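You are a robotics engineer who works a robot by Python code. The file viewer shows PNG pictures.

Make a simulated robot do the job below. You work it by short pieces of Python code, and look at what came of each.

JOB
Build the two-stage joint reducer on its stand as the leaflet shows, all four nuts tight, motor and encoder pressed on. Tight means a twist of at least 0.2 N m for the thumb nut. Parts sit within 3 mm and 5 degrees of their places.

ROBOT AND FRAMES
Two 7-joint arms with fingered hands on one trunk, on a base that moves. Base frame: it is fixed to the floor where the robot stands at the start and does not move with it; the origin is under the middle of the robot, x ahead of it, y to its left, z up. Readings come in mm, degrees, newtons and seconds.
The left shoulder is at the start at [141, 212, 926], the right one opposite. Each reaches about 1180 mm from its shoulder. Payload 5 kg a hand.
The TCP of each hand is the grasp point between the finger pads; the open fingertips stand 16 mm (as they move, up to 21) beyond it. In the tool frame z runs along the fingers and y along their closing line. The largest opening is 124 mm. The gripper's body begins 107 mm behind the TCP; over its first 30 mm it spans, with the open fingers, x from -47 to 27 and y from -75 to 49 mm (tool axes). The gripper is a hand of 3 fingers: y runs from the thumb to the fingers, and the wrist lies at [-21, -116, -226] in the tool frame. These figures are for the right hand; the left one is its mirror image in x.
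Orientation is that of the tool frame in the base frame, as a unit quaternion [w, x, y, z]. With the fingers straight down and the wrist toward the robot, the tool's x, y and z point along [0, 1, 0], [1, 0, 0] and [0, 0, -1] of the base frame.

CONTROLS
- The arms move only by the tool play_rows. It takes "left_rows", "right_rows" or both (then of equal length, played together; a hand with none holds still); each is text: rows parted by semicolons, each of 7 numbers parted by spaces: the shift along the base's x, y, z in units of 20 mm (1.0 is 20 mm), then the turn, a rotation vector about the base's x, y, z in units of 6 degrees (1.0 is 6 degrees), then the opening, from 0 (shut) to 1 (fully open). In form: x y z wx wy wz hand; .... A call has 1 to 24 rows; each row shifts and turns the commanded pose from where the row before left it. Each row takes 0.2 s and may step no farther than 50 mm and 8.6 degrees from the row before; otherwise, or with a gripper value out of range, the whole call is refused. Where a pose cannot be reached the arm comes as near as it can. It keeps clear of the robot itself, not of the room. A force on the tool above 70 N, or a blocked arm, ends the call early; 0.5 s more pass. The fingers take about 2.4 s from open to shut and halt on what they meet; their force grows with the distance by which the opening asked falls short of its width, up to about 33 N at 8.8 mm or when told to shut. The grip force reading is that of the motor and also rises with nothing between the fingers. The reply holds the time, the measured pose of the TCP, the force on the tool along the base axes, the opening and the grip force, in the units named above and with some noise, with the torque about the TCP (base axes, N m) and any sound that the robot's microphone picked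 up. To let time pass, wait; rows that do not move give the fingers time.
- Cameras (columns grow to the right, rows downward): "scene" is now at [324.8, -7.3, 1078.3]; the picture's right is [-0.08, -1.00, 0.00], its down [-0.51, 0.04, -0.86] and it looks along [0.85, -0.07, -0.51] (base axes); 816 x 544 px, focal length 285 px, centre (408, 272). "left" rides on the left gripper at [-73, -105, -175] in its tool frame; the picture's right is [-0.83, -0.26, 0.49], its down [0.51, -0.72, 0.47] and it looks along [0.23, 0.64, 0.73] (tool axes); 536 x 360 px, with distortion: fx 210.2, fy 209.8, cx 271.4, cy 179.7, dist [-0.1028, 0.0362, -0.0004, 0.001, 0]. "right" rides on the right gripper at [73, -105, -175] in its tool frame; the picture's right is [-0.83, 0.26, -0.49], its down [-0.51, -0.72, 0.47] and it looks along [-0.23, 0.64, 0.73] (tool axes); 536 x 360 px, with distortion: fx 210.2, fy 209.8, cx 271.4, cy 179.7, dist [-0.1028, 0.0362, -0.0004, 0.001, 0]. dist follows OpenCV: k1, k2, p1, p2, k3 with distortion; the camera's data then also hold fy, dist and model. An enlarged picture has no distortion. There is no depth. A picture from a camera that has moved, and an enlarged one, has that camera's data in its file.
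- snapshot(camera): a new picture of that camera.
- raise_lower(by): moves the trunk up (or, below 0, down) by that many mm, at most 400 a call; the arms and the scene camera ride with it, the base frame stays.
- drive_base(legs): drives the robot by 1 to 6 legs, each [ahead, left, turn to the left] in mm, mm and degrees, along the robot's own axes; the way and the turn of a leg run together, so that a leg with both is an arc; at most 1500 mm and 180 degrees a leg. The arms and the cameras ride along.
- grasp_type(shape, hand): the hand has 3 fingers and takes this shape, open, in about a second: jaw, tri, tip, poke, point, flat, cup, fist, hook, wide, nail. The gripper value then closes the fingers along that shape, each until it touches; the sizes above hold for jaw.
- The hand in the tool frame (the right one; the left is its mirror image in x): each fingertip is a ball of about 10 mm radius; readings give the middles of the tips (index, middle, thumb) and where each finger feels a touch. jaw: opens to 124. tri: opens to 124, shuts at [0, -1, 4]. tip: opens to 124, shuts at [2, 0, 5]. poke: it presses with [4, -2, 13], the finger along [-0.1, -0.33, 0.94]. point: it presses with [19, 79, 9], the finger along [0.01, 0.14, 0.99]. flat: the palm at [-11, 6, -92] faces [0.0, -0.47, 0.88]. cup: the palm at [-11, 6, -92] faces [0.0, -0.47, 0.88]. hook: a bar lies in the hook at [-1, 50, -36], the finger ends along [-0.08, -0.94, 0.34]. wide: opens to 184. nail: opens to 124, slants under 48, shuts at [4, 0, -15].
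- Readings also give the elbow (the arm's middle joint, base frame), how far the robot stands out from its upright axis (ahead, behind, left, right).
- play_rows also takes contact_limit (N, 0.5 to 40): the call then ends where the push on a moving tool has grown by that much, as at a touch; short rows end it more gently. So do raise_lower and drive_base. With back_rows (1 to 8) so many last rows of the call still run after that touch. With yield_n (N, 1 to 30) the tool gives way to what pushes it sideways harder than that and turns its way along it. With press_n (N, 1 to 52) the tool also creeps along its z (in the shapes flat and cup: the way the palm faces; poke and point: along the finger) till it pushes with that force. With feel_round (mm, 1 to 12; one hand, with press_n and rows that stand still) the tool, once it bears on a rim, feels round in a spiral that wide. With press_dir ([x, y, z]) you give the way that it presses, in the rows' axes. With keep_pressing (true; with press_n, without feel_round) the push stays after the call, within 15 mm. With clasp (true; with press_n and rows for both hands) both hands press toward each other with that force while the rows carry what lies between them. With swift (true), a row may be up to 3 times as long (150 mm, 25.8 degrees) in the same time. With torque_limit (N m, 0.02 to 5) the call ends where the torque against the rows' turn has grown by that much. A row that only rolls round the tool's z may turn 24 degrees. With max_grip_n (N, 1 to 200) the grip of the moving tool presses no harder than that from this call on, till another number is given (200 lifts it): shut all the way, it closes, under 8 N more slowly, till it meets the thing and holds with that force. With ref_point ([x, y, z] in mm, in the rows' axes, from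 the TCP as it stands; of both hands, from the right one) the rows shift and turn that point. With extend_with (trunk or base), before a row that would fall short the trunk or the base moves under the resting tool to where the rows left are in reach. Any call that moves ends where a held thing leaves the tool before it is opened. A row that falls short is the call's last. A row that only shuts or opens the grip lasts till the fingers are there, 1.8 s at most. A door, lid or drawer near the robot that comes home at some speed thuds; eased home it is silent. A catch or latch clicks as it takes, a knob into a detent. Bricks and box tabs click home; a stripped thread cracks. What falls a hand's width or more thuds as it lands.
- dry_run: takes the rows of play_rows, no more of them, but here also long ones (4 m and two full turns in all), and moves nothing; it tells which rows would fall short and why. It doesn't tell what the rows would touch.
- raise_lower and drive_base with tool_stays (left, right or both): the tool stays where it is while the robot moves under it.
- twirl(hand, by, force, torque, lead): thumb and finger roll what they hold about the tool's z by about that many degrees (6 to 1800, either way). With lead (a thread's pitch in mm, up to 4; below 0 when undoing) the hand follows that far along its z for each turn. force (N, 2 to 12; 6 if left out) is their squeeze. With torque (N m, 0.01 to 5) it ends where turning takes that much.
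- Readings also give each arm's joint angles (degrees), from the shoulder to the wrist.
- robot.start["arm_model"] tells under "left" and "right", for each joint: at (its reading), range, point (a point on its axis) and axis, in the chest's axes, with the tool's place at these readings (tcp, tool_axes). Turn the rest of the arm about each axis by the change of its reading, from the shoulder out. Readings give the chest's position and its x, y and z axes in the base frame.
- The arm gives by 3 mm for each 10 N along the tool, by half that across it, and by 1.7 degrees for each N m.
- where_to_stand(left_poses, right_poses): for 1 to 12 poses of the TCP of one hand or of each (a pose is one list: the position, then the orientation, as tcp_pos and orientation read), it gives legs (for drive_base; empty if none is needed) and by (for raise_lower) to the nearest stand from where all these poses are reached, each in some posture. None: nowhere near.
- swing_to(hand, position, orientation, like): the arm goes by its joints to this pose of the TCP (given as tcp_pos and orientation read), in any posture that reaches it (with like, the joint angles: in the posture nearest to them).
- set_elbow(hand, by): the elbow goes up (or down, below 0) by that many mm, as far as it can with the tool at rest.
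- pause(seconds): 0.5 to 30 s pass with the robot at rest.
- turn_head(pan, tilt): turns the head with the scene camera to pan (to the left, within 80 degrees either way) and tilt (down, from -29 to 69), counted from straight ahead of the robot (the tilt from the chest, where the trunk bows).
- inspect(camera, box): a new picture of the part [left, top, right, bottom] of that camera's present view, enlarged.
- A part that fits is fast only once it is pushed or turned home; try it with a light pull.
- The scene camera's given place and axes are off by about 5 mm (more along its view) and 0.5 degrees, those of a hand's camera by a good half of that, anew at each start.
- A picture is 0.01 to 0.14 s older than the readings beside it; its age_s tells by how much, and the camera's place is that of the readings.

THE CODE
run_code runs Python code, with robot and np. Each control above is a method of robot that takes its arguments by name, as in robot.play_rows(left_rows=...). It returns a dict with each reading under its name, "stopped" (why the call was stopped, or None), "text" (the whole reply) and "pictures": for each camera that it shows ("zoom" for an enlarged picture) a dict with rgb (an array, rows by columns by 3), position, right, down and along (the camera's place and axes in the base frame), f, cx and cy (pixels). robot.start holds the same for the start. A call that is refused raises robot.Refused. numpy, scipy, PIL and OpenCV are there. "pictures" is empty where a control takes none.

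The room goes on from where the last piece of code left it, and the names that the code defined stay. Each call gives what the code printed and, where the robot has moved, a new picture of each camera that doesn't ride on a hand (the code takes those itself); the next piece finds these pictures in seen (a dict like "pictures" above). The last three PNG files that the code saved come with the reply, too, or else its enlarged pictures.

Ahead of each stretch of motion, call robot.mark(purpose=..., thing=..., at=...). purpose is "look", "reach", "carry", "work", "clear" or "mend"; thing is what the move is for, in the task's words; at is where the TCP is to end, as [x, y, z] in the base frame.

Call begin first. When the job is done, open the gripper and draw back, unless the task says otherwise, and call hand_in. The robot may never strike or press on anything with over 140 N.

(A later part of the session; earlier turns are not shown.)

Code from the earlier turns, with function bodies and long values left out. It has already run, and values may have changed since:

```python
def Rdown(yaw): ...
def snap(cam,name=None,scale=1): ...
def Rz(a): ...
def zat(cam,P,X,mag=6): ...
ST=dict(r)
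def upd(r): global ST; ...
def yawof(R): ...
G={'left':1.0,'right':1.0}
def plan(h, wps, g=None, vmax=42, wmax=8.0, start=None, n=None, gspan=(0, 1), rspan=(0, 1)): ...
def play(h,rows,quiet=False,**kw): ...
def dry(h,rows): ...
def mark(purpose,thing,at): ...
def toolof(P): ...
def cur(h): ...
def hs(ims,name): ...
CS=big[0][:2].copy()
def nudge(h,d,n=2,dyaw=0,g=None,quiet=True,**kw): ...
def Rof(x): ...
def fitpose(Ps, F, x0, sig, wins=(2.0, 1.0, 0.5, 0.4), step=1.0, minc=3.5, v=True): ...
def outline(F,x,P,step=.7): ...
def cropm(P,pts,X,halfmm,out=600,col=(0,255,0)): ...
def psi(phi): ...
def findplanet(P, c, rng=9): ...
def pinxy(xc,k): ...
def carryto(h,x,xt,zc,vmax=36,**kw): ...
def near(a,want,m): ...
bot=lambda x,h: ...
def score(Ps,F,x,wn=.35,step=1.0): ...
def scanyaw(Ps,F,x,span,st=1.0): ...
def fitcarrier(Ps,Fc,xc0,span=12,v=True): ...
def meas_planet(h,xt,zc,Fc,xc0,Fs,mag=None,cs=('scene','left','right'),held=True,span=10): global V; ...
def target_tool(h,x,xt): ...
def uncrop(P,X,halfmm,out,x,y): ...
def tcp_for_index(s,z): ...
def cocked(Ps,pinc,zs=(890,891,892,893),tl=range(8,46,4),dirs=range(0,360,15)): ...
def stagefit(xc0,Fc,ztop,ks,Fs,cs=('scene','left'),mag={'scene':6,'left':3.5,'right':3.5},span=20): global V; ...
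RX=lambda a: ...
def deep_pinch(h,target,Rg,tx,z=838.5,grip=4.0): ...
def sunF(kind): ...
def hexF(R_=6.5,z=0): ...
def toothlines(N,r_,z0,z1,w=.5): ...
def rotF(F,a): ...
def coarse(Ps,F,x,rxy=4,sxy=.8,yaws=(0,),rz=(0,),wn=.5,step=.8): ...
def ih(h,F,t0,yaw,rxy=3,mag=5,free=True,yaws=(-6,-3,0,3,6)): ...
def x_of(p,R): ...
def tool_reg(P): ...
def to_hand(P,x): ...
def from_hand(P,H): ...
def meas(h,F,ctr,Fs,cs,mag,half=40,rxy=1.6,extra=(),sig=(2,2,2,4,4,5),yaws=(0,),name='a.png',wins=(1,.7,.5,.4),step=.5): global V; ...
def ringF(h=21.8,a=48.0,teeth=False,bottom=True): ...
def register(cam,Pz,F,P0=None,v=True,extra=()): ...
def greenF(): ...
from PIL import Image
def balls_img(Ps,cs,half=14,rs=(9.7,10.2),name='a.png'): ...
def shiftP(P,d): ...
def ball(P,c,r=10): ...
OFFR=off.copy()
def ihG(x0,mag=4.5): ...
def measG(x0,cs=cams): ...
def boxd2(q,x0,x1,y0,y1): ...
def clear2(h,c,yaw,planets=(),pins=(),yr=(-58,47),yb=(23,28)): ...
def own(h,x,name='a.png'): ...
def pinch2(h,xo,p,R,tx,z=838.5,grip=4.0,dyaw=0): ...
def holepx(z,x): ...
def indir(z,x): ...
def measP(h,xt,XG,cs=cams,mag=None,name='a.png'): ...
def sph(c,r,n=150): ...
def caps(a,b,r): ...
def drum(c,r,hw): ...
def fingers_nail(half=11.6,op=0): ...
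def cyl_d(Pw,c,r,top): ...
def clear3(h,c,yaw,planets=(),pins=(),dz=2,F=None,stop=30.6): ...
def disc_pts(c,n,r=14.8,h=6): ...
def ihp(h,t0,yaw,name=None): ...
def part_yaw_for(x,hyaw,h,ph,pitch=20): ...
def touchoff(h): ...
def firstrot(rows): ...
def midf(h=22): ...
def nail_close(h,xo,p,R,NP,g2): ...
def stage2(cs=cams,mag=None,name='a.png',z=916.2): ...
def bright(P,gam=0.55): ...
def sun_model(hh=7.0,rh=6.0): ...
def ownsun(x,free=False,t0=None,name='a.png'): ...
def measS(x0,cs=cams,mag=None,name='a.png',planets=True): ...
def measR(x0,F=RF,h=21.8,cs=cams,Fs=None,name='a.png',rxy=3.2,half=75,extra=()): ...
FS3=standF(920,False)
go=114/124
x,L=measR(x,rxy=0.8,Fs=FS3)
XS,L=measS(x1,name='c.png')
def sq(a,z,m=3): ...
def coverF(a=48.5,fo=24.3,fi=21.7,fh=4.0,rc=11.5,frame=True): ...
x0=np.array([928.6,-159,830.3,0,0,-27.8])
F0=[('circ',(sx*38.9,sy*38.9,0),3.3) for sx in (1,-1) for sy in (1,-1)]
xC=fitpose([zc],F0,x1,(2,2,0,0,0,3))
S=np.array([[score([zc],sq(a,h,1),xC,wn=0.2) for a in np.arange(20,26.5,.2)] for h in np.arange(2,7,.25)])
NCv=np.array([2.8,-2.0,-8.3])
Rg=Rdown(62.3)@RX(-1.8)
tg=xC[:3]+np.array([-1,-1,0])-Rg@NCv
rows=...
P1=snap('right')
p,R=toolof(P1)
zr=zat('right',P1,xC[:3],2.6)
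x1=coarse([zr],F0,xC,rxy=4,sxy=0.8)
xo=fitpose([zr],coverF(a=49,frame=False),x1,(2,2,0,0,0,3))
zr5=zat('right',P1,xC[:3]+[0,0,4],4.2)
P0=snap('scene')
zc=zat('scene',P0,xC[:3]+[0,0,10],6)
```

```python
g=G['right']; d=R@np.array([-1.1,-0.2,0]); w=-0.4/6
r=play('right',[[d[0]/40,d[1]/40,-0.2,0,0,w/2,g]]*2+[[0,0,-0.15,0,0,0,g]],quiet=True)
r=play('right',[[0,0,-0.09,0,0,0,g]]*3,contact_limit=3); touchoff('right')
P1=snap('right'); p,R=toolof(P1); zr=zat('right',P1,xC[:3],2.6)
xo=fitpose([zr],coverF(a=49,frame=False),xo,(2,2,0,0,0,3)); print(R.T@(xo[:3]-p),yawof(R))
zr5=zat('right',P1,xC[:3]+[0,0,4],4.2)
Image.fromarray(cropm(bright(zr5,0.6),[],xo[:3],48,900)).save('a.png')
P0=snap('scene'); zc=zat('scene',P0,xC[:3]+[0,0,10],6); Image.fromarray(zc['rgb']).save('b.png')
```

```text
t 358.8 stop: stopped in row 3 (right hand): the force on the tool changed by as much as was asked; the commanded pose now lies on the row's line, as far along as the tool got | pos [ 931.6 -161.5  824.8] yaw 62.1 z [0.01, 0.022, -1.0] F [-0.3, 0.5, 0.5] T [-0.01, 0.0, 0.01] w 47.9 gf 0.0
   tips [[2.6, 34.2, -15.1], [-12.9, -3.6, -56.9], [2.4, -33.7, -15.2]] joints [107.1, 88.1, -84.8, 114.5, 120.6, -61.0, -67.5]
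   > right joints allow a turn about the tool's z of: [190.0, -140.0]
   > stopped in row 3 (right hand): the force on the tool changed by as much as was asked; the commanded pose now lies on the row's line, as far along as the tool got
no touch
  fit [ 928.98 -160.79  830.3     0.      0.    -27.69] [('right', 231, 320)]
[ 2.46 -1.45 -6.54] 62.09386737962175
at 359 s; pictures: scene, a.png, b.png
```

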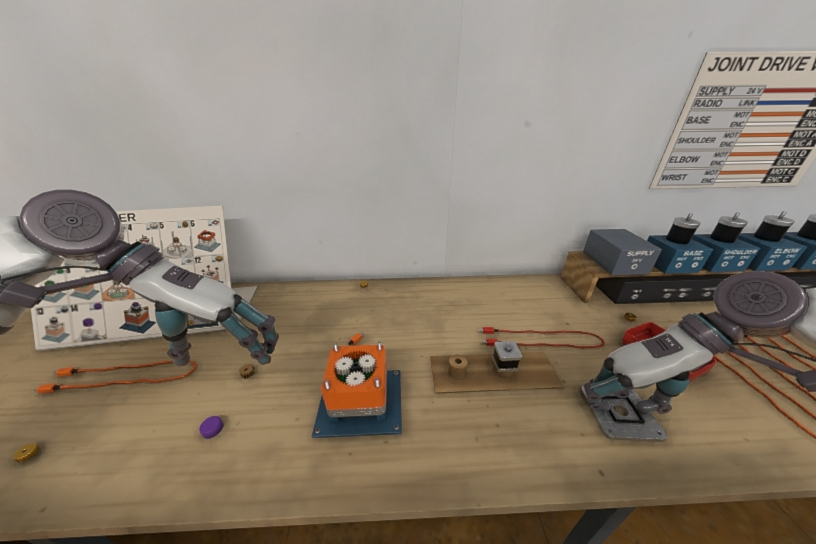

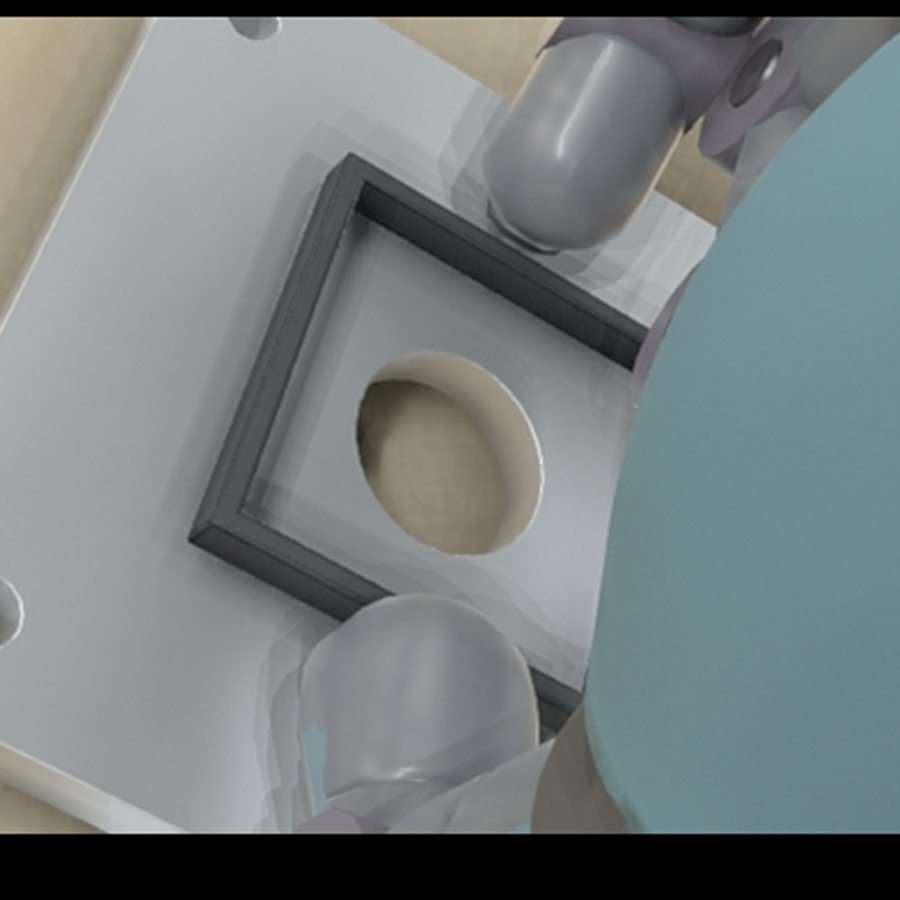

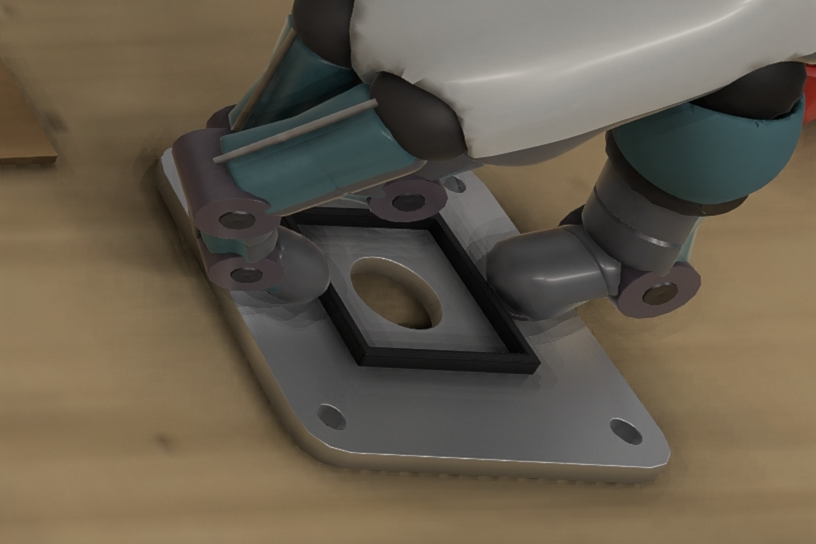

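```python
r=play('right',[[0,0,-0.03,0,0,0,g],[0,0,0,0,0,0,g],[0,0,0,0,0,0,g]],press_n=3.5); touchoff('right')
r=play('right',[[0]*7]*3,press_n=3.5,max_grip_n=12); touchoff('right')
mark('carry','cover',[CS[0],CS[1],917])
r=play('right',[[0,0,0.1,0,0,0,0],[0,0,0.2,0,0,0,0],[0,0,0.2,0,0,0,0],[0]*7,[0]*7]); touchoff('right')
CF=coverF(49,24.6,21.6,4.5)
P1=snap('right'); p,R=toolof(P1); zr=zat('right',P1,xC[:3],2.6)
x0=xo.copy(); x0[:3]=p+R@np.array([2.4,-1.6,-7.5])
x1=coarse([zr],CF,x0,rxy=1.6,sxy=0.8,rz=(-6,-4,-2,0,2)); xb=fitpose([zr],CF,x1,(2,2,2,4,4,3)); print(R.T@(xb[:3]-p),yawof(R))
Image.fromarray(cropm(zr,outline(CF,xb,zr,2),xb[:3],70,900)).save('a.png')
P0=snap('scene'); zc=zat('scene',P0,xC[:3]+[0,0,10],6); Image.fromarray(zc['rgb']).save('b.png')
```

```text
t 359.5 stop: None | pos [ 931.6 -161.5  824.4] yaw 62.0 z [0.012, 0.022, -1.0] F [0.0, -0.1, 4.7] T [-0.03, 0.03, -0.04] w 47.0 gf 0.0
   tips [[2.6, 34.2, -15.1], [-12.9, -3.6, -56.9], [2.4, -33.7, -15.2]] joints [107.1, 88.1, -84.8, 114.5, 120.5, -61.0, -67.5]
   > left_mean force: [-0.03, -0.55, 0.15]
   > right_mean force: [-0.05, -0.45, 3.73]
   > right_touch: [[7.2, 28.7, -4.2], -, [1.2, -33.0, -6.1]]
   > right joints allow a turn about the tool's z of: [190.0, -140.0]
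touch-tip idx [ 4.6 -5.5 10.9] thumb [-1.2  0.7  9.1] gf 0.0 w 47.0 tips [  2.6  34.2 -15.1] [  2.4 -33.7 -15.2]
t 360.6 stop: None | pos [ 931.6 -162.7  822.5] yaw 61.9 z [0.01, 0.022, -1.0] F [-1.5, -1.6, 3.8] T [-0.03, 0.03, -0.01] w 41.9 gf 5.0
   tips [[3.9, 31.6, -14.9], [-11.9, -3.4, -62.1], [2.6, -32.4, -17.6]] joints [107.0, 88.1, -84.8, 114.4, 120.6, -61.0, -67.6]
   > left_mean force: [-0.32, 0.14, -0.11]
   > right_mean force: [-0.28, -1.36, 3.68]
   > right_touch: [[4.0, 23.8, -10.2], -, [1.2, -25.2, -8.5]]
   > right joints allow a turn about the tool's z of: [190.0, -140.0]
touch-tip idx [ 0.1 -7.8  4.7] thumb [-1.4  7.2  9.1] gf 5.0 w 41.9 tips [  3.9  31.6 -14.9] [  2.6 -32.4 -17.6]
t 362.1 stop: None | pos [ 932.  -162.2  831.1] yaw 61.9 z [0.01, 0.022, -1.0] F [-0.1, -0.5, -1.4] T [0.0, -0.01, 0.06] w 39.6 gf 12.1
   tips [[4.2, 29.7, -14.3], [-11.5, -3.1, -68.6], [3.5, -32.4, -16.2]] joints [107.3, 88.3, -84.1, 114.7, 120.8, -61.7, -67.1]
   > left_mean force: [0.09, 0.15, -0.03]
   > right_mean force: [0.26, -0.04, -1.91]
   > right_touch: [[-2.3, 24.2, -5.3], -, [-1.8, -23.9, -6.6]]
   > right joints allow a turn about the tool's z of: [190.0, -140.0]
touch-tip idx [-6.5 -5.5  9. ] thumb [-5.3  8.5  9.6] gf 12.1 w 39.6 tips [  4.2  29.7 -14.3] [  3.5 -32.4 -16.2]
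  fit [ 929.61 -159.9   829.53    0.2    -0.04  -27.98] [('right', 278, 455)]
[ 2.11 -0.6   0.8 ] 62.016440225846004
at 362 s; pictures: scene, a.png, b.png
```

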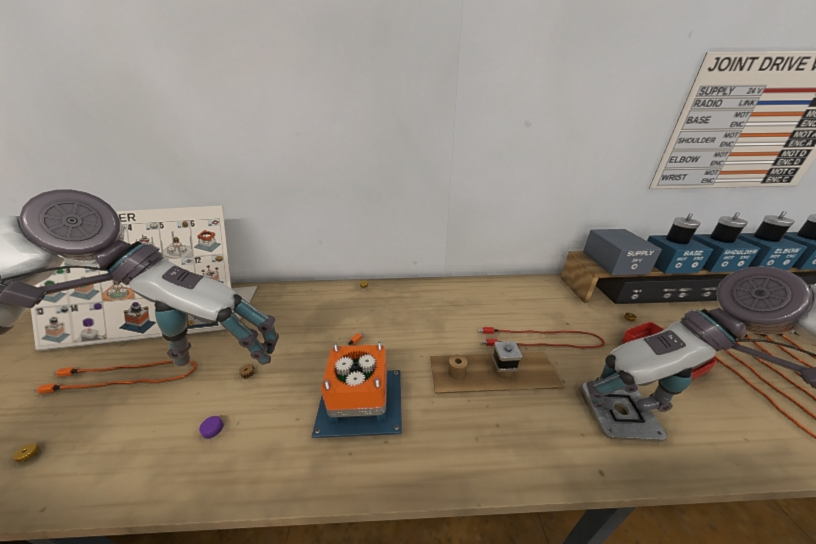

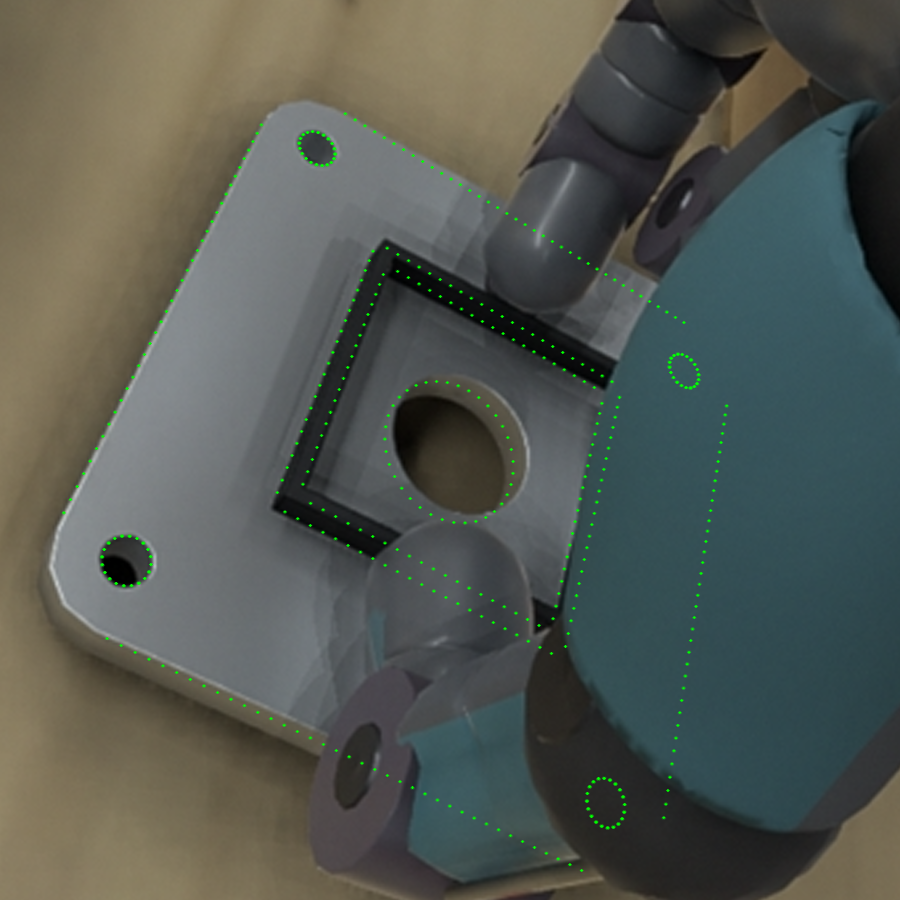

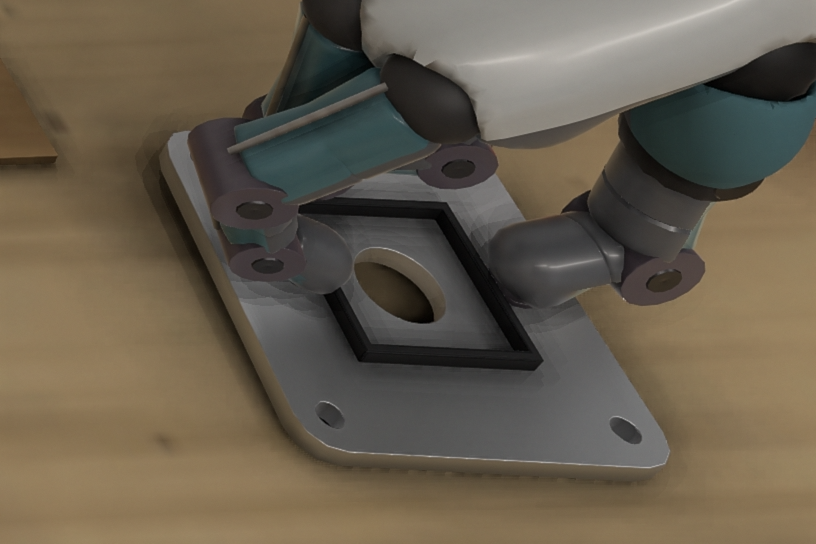

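```python
mark('mend','cover',[927,-159,823])
r=play('right',[[0,0,-0.2,0,0,0,0],[0,0,-0.15,0,0,0,0]],quiet=True)
g=46/124
r=play('right',[[0,0,0,0,0,0,g]],quiet=True)
P1=snap('right'); p,R=toolof(P1); zr=zat('right',P1,xC[:3],2.6)
x1=coarse([zr],CF,xo,rxy=3.2,sxy=0.8); xo=fitpose([zr],CF,x1,(2,2,0,0,0,3)); q=R.T@(xo[:3]-p); print(q,yawof(R),ST['right_fingertips'],ST['right_tcp_pos'])
Image.fromarray(cropm(zr,outline(CF,xo,zr,2),xo[:3],70,900)).save('a.png')
```

```text
fit [ 929.23 -160.65  830.3     0.      0.    -27.64] [('right', 247, 489)]
[ 2.43 -1.28 -6.5 ] 62.02673368247927 [[2.2, 33.1, -14.0], [-11.8, -4.5, -61.0], [2.5, -35.1, -15.5]] [930.9, -161.3, 824.0]
at 364 s; pictures: scene, a.png
```

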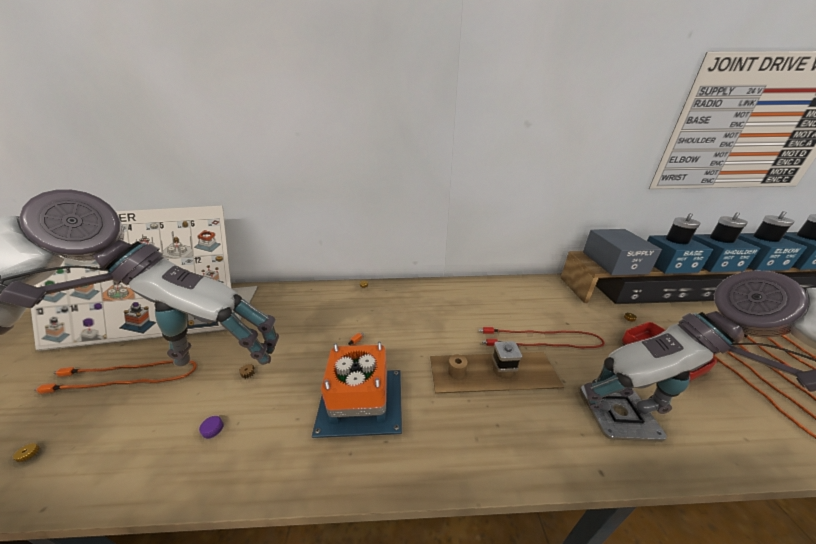

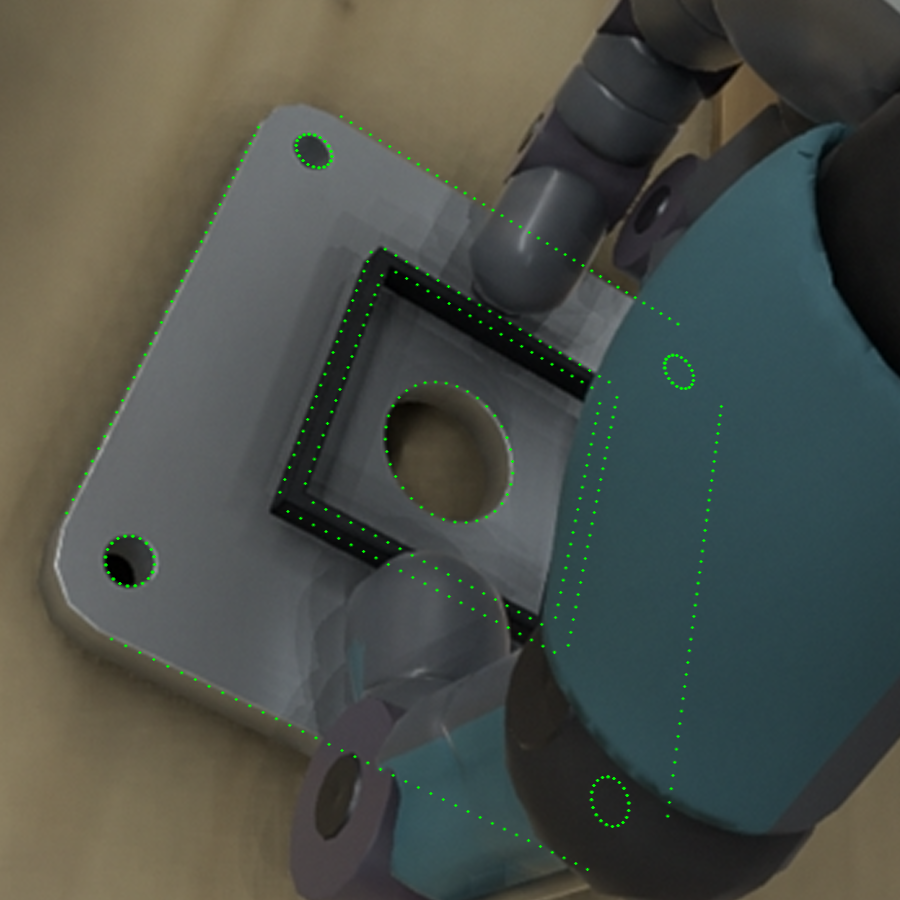

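```python
d=R@np.array([6.0,0,0])
r=play('right',[[d[0]*0.3/20,d[1]*0.3/20,1.5/20,0,0,0,g],[d[0]*0.7/20,d[1]*0.7/20,0,0,0,0,g],[0,0,-1.6/20,0,0,0,g]],quiet=True)
r=play('right',[[0,0,0,0,0,0,g]]*2,press_n=3.5,quiet=True); touchoff('right')
r=play('right',[[0]*7]*6,press_n=3.5,max_grip_n=13,quiet=True); touchoff('right')
mark('carry','cover',[CS[0],CS[1],917])
r=play('right',[[0,0,0.1,0,0,0,0],[0,0,0.2,0,0,0,0],[0,0,0.25,0,0,0,0],[0]*7,[0]*7]); touchoff('right')
def ihC(t0,x0,name='a.png'):
    P1=snap('right'); p,R=toolof(P1); x0=x0.copy(); x0[:3]=p+R@np.array(t0); zr=zat('right',P1,x0[:3],2.6)
    best=[]
    for tl in (-8,-4,0,4,8):
        x1=x0.copy(); x1[3:5]+=tl*R[:2,1]
        x1=coarse([zr],CF,x1,rxy=1.6,sxy=0.8,rz=(-2,0,2,4)); x1=fitpose([zr],CF,x1,(2,2,2,6,6,3),v=False); best.append((score([zr],CF,x1),x1))
    xb=max(best,key=lambda a:a[0])[1]; print(xb,'in tool',R.T@(xb[:3]-p),'normal',R.T@Rof(xb)[:,2],yawof(R))
    Image.fromarray(cropm(zr,outline(CF,xb,zr,2),xb[:3],70,900)).save(name)
    return xb
xb=ihC((-3.5,-1.2,-6.5),xo)
P0=snap('scene'); zc=zat('scene',P0,xC[:3]+[0,0,10],6); Image.fromarray(zc['rgb']).save('b.png')
```

```text
touch-tip idx [ 3.3 -5.7 10.1] thumb [-3.1  3.9 11.6] gf 0.0 w 45.2 tips [  4.4  33.7 -13.5] [  3.7 -34.1 -16.4]
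touch-tip idx [ 0.9 -5.5  3.5] thumb [-2.5  8.   7.4] gf 5.0 w 41.7 tips [  3.1  30.8 -14. ] [  3.7 -31.8 -16.3]
t 368.6 stop: None | pos [ 924.8 -159.2  830.7] yaw 61.9 z [0.01, 0.022, -1.0] F [0.3, 0.5, -1.5] T [0.01, 0.01, 0.0] w 39.6 gf 13.0
   tips [[3.9, 30.4, -14.1], [-11.4, -3.7, -66.6], [2.3, -30.9, -16.7]] joints [106.6, 89.0, -83.5, 115.5, 120.7, -61.6, -67.0]
   > left_mean force: [-0.11, -0.12, 0.16]
   > right_mean force: [-0.39, -0.07, -1.91]
   > right_touch: [[-2.6, 24.3, -6.1], -, [-2.4, -24.3, -5.7]]
   > right joints allow a turn about the tool's z of: [190.0, -140.0]
touch-tip idx [-6.5 -6.1  8. ] thumb [-4.7  6.6 11. ] gf 13.0 w 39.6 tips [  3.9  30.4 -14.1] [  2.3 -30.9 -16.7]
[ 928.8  -159.91  831.86    2.41    2.33  -26.89] in tool [-3.62 -0.41 -1.31] normal [-0.05  0.01 -1.  ] 62.08245887586778
at 369 s; pictures: scene, a.png, b.png
```

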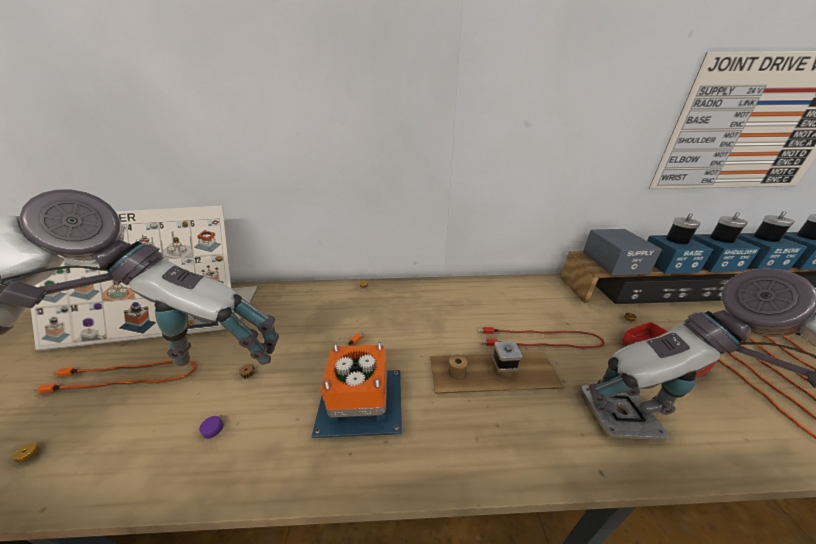

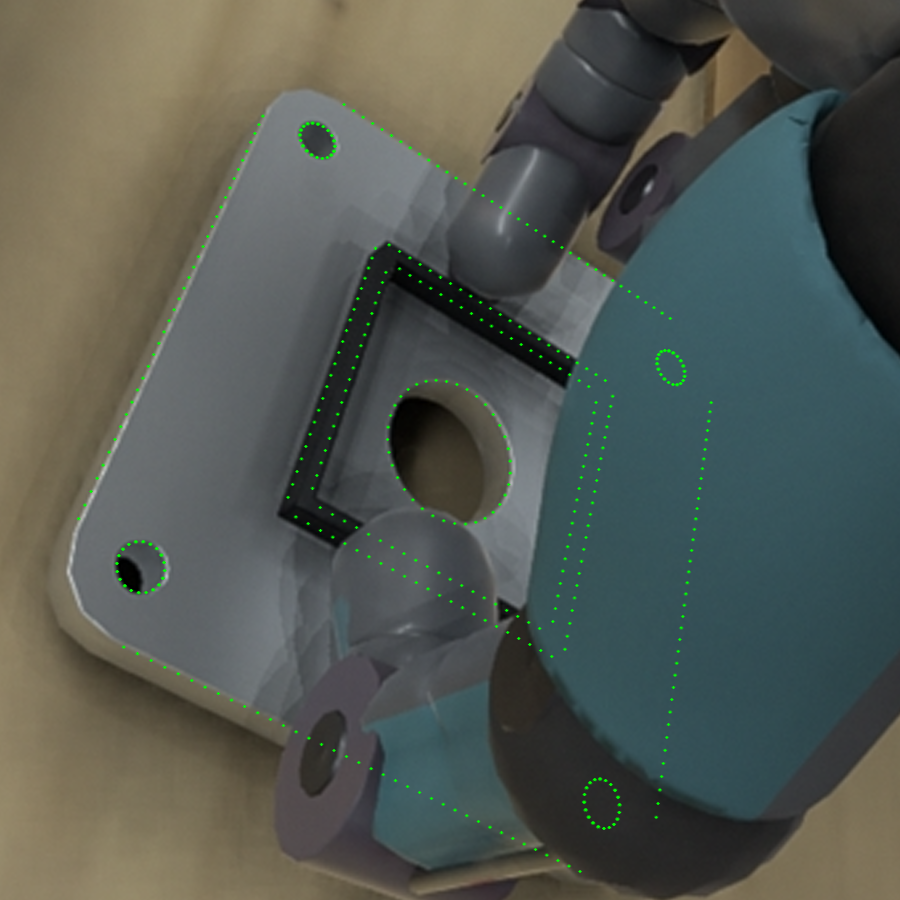

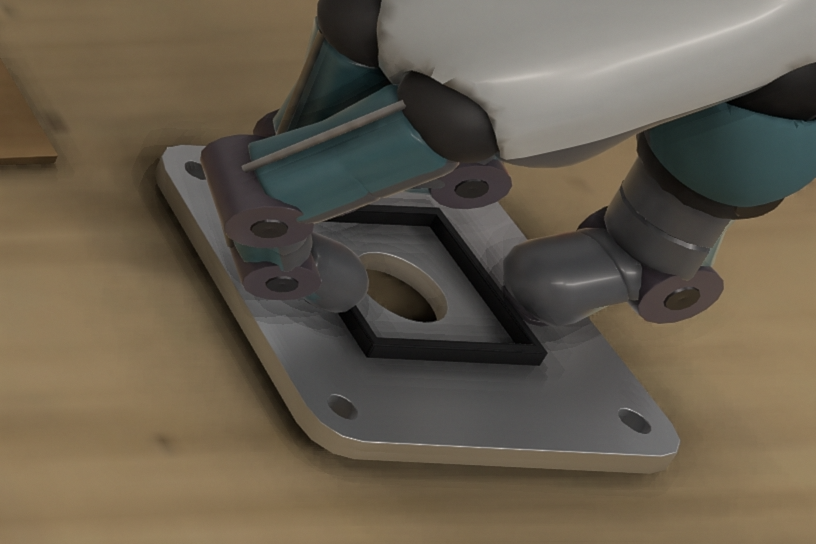

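```python
P1=snap('right'); p,R=toolof(P1); zr=zat('right',P1,xb[:3],2.6)
xs=fitpose([zc],CF,np.r_[xb[:3]+[0.5,1,1],xb[3:]],(2,2,2,6,6,3))
x2=fitpose([zc,shiftP(zr,np.array([0.3,1.5,0]))],CF,xs,(2,2,2,6,6,3))
Rc=Rof(x2); print([np.round(x2[:3]+Rc@np.array([a*49,b*49,-7.1]),1) for a in (1,-1) for b in (1,-1)])
ft=np.array(ST['right_fingertips']); ci=p+R@(ft[0]+OFFR); ct=p+R@(ft[2]+OFFR); print(ci,ct)
zz=zat('scene',P0,ct,6); zr6=zat('right',P1,ci,6)
hs([cropm(bright(zz,0.6),[],ct,28,700),cropm(bright(zr6,0.6),[],ci,22,700)],'a.png')
Image.fromarray(cropm(zc,outline(CF,x2,zc,2),x2[:3],95,1000)).save('b.png')
```

```text
fit [ 929.06 -158.17  834.3     2.4     1.87  -26.7 ] [('scene', 331, 487)]
  fit [ 929.17 -159.27  833.52    1.57    2.14  -26.85] [('scene', 315, 476), ('right', 213, 426)]
[array([ 994.7, -137.5,  824.6]), array([ 950.4, -224.9,  823.8]), array([907.4, -93.3, 829. ]), array([ 863.1, -180.7,  828.3])]
[ 934.35 -130.72  848.69] [ 907.05 -185.68  849.74]
at 369 s; pictures: a.png, b.png
```

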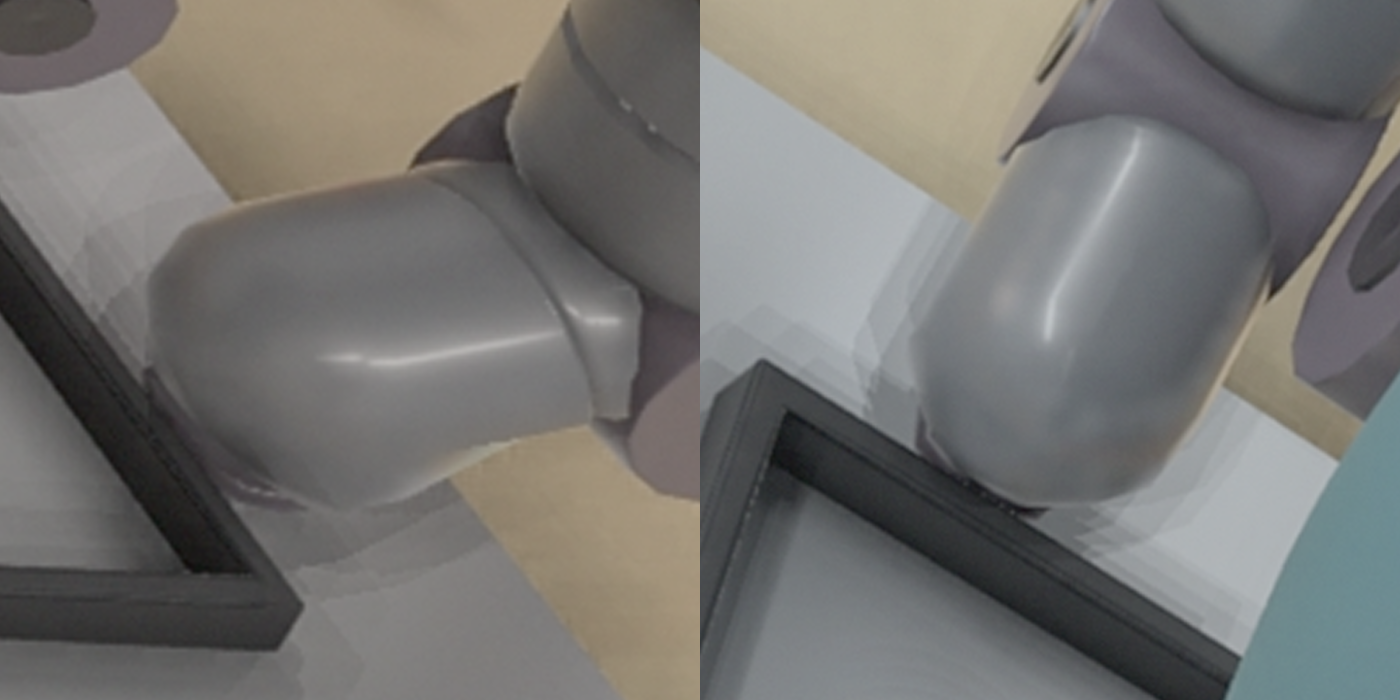

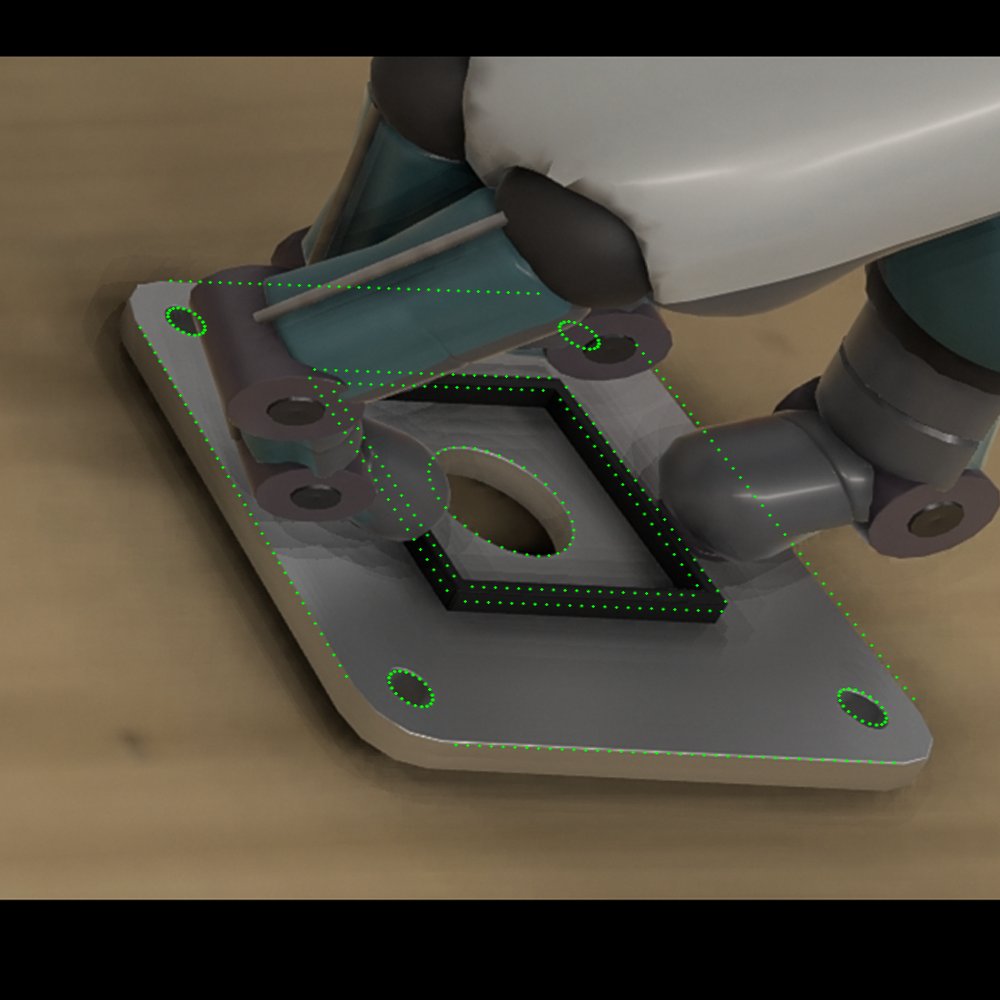

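```python
import inspect as _i
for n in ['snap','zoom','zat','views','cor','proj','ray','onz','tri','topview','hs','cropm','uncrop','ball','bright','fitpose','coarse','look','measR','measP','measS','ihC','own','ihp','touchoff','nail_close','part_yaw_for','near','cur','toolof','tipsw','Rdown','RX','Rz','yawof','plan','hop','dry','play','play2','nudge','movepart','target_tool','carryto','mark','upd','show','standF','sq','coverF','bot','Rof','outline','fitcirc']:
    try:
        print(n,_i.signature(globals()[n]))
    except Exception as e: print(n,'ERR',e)
print(G); print({k:v for k,v in ST.items() if k not in ('pictures','text')})
```

```text
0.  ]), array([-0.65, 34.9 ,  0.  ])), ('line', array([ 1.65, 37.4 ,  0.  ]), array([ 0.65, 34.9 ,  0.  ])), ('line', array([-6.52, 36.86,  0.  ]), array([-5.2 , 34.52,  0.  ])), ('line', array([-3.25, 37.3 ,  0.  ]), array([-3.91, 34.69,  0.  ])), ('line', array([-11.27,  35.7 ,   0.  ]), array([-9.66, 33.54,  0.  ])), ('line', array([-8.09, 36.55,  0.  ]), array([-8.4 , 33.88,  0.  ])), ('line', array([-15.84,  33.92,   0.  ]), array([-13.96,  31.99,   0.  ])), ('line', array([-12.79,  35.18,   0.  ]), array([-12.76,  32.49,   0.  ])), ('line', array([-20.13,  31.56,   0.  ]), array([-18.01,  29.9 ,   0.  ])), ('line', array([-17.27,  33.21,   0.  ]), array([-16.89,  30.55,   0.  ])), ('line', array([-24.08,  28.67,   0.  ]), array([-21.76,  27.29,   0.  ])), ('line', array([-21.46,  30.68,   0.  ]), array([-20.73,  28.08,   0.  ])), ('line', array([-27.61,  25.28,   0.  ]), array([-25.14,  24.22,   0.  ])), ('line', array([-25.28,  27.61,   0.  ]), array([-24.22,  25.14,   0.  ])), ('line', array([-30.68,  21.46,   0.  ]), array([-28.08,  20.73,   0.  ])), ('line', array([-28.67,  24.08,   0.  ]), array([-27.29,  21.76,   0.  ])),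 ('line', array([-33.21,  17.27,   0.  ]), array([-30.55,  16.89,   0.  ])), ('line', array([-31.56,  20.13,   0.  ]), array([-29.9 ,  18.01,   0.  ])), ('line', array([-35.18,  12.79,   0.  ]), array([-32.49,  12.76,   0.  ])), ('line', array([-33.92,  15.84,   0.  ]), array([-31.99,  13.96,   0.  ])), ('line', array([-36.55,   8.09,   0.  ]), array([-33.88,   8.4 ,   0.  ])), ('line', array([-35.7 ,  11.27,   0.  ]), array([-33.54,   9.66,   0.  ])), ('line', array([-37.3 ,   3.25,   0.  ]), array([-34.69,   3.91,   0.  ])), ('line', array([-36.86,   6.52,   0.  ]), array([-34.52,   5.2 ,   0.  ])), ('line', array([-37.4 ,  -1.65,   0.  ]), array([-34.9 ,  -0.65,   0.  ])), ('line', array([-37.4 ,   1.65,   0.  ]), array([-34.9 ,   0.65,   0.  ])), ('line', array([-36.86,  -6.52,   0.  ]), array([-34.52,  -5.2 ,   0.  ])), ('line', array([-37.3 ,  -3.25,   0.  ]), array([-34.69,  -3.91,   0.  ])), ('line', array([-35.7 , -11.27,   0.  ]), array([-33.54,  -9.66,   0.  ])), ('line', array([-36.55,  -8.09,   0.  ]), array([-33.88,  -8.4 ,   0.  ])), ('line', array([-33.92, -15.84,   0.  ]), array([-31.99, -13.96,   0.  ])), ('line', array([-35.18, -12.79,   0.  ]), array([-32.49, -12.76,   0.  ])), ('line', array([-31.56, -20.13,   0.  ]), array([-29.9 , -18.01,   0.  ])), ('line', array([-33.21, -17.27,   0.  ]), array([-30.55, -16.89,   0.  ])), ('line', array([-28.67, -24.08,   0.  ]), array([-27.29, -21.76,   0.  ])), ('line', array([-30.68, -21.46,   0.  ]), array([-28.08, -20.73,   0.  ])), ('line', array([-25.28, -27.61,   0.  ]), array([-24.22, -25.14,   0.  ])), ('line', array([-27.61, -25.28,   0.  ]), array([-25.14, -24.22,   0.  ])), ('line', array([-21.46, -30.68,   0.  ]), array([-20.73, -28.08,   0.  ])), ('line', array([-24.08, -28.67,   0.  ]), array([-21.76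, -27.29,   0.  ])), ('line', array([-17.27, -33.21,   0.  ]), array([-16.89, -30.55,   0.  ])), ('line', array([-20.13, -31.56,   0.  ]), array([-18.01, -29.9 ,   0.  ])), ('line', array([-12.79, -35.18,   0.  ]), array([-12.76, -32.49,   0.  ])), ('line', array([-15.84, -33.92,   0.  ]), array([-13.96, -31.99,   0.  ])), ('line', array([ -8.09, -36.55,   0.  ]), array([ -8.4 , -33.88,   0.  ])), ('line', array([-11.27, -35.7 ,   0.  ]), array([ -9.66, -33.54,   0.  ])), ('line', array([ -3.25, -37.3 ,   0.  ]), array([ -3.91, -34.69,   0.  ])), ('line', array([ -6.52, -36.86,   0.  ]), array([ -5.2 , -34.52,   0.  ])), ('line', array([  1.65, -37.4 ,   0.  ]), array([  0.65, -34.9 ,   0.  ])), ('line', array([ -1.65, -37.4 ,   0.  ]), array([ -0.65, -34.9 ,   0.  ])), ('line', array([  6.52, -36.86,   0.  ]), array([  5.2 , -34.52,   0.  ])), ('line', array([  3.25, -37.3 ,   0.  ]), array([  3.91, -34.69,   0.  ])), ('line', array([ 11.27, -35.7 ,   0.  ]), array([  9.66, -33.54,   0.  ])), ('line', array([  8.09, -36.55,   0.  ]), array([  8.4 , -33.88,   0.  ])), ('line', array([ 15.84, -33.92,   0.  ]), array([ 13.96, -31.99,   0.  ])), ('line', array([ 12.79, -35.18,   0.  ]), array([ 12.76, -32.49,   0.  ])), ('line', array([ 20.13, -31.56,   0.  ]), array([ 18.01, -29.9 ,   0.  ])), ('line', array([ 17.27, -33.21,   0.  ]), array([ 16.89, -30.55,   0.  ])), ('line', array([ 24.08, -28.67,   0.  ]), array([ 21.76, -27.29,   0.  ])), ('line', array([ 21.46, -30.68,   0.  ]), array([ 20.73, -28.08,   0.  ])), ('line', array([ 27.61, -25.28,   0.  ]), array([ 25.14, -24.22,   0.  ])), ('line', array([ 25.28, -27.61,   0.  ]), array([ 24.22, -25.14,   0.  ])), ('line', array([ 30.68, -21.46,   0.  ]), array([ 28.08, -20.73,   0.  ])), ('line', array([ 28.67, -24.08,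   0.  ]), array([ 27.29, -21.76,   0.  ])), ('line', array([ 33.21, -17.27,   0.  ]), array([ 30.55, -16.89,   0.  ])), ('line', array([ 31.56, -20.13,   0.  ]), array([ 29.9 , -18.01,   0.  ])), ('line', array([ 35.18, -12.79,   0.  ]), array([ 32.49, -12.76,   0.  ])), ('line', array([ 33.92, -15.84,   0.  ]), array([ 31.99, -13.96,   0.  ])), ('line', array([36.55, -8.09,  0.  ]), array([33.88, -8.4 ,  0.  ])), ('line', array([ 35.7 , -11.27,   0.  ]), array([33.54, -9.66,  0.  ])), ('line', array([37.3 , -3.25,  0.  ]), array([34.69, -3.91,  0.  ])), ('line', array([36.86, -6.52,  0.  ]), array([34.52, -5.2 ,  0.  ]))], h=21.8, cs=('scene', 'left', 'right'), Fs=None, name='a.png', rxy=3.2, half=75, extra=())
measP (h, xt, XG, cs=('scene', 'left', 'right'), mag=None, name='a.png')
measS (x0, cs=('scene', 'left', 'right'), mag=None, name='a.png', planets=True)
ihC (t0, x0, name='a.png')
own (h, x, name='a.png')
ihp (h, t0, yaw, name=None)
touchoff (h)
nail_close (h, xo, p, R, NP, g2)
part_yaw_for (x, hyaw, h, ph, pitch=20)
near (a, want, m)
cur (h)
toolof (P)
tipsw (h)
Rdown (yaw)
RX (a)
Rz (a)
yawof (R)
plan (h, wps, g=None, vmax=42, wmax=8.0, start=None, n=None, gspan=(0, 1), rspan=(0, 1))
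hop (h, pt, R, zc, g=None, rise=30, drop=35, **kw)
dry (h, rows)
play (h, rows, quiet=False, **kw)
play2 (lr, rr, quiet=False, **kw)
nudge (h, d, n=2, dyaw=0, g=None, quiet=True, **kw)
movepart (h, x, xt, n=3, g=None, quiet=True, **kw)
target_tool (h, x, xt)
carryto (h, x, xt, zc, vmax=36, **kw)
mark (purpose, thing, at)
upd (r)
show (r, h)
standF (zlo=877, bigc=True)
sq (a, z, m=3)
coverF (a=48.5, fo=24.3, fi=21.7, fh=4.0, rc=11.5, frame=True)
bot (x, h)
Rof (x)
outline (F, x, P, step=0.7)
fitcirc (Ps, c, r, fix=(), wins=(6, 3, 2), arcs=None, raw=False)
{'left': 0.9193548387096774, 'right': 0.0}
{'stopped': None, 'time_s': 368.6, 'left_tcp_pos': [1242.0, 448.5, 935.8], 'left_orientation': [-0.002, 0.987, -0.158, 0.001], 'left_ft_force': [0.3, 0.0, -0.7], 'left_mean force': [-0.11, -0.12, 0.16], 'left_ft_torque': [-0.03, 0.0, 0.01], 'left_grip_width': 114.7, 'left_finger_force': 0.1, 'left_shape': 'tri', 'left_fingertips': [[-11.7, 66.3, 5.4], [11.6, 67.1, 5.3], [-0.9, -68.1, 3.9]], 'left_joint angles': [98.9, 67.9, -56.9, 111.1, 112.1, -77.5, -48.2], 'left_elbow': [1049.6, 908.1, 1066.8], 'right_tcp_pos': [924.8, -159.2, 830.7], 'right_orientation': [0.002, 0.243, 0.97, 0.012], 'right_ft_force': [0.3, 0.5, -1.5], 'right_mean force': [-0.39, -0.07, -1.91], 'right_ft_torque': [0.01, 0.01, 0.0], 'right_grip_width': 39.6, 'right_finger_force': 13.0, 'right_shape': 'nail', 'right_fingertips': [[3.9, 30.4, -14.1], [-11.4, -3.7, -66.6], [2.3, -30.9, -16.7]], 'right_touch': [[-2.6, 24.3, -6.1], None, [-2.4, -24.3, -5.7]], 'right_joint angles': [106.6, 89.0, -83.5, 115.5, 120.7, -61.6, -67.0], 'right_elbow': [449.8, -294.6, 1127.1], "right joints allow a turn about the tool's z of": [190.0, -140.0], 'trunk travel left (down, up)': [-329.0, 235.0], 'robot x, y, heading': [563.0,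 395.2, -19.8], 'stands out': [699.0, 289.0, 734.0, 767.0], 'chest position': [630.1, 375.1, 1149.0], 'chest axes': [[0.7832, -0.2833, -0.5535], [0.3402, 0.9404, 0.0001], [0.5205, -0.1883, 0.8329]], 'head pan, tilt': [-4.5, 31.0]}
at 369 s; pictures: none, as the robot has not moved
```

```python
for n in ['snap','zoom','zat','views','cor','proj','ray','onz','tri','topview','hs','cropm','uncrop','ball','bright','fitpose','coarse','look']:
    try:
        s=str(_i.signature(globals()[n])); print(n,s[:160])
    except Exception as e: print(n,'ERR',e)
print(x2 if 'x2' in globals() else None)
Ps={c:snap(c) for c in ['scene','right']}
X=np.array([929.2,-159.3,833.5])
Z=[zat('scene',Ps['scene'],X,5), zat('right',Ps['right'],X,2.5)]
print([type(z) for z in Z])
hs([z['rgb'] for z in Z],'a.png')
```

```text
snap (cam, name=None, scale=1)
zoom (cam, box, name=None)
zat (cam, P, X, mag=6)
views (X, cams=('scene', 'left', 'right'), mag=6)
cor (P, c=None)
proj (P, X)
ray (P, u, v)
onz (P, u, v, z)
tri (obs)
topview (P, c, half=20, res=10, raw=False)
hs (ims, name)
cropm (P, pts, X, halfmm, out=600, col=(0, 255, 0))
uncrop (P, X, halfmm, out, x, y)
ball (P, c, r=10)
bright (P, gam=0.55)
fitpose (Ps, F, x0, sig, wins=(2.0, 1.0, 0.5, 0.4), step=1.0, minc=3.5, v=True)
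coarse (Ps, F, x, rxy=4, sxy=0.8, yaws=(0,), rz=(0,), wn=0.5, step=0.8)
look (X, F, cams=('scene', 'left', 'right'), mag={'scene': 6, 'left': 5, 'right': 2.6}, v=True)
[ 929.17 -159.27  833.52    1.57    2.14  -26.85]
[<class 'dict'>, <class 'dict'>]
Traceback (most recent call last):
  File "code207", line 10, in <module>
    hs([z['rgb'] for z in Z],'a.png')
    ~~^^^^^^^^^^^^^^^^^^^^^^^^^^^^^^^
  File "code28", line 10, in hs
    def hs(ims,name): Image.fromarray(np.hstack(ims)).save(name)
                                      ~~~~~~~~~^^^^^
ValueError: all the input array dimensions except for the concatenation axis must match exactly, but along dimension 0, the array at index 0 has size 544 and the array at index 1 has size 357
at 369 s; pictures: 2042_zoom.png, 2043_zoom.png
```

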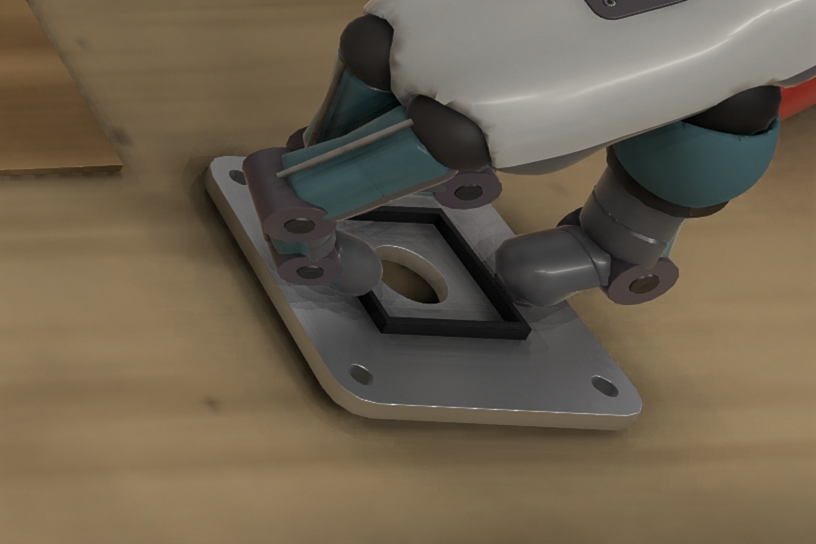

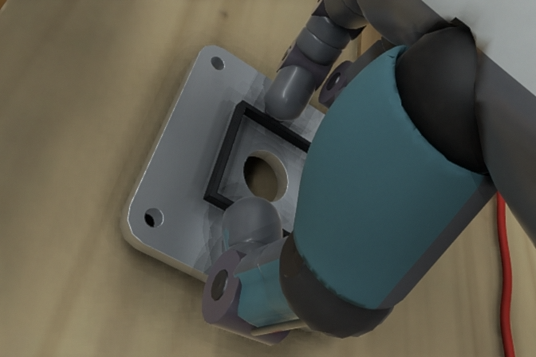

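```python
mark('carry','cover',[CS[0],CS[1],950])
r=nudge('right',[0,0,7],n=3)
r=robot.pause(seconds=0.6); upd(r)
print(ST['right_tcp_pos'],ST['right_mean force'],ST['right_grip_width'],ST['right_touch'])
def meas_cover(x0,cs=('scene','right'),name='a.png'):
    X=np.array(x0[:3])
    Zs=[]
    for c in cs:
        P=snap(c); Zs.append(zat(c,P,X,{'scene':5,'right':2.5,'left':4}[c]))
    x=np.array(x0,float)
    best=None
    for tx in (-4,0,4):
        for ty in (-4,0,4):
            xx=x.copy(); xx[3]+=tx; xx[4]+=ty
            try:
                o=fitpose(Zs,CF,xx,[3,3,3,6,6,3],wins=(3.0,2.0,1.0,0.5,0.4),v=False)
            except Exception as e:
                print(e); continue
            print(tx,ty,o if not isinstance(o,tuple) else [np.round(a,2) if hasattr(a,'shape') and a.size<=6 else (a if np.isscalar(a) else '') for a in o])
    return Zs
x0=x2.copy(); x0[2]+=7
Zs=meas_cover(x0)
```

```text
t 370.1 stop: stopped in row 3 (right hand): the held thing left the tool; the commanded pose is now the measured one | pos [ 925.4 -158.7  840.1] yaw 61.9 z [0.01, 0.022, -1.0] F [0.1, 0.1, -0.3] T [0.0, 0.0, 0.02] w 20.8 gf 0.1
   tips [[5.4, 18.3, -15.6], [-13.0, -4.3, -57.8], [3.2, -23.3, -16.4]] joints [106.9, 89.2, -82.8, 115.8, 120.9, -62.2, -66.4]
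   > right joints allow a turn about the tool's z of: [190.0, -140.0]
   > stopped in row 3 (right hand): the held thing left the tool; the commanded pose is now the measured one
Traceback (most recent call last):
  File "code208", line 4, in <module>
    print(ST['right_tcp_pos'],ST['right_mean force'],ST['right_grip_width'],ST['right_touch'])
                                                                            ~~^^^^^^^^^^^^^^^
KeyError: 'right_touch'
at 371 s; pictures: scene
```

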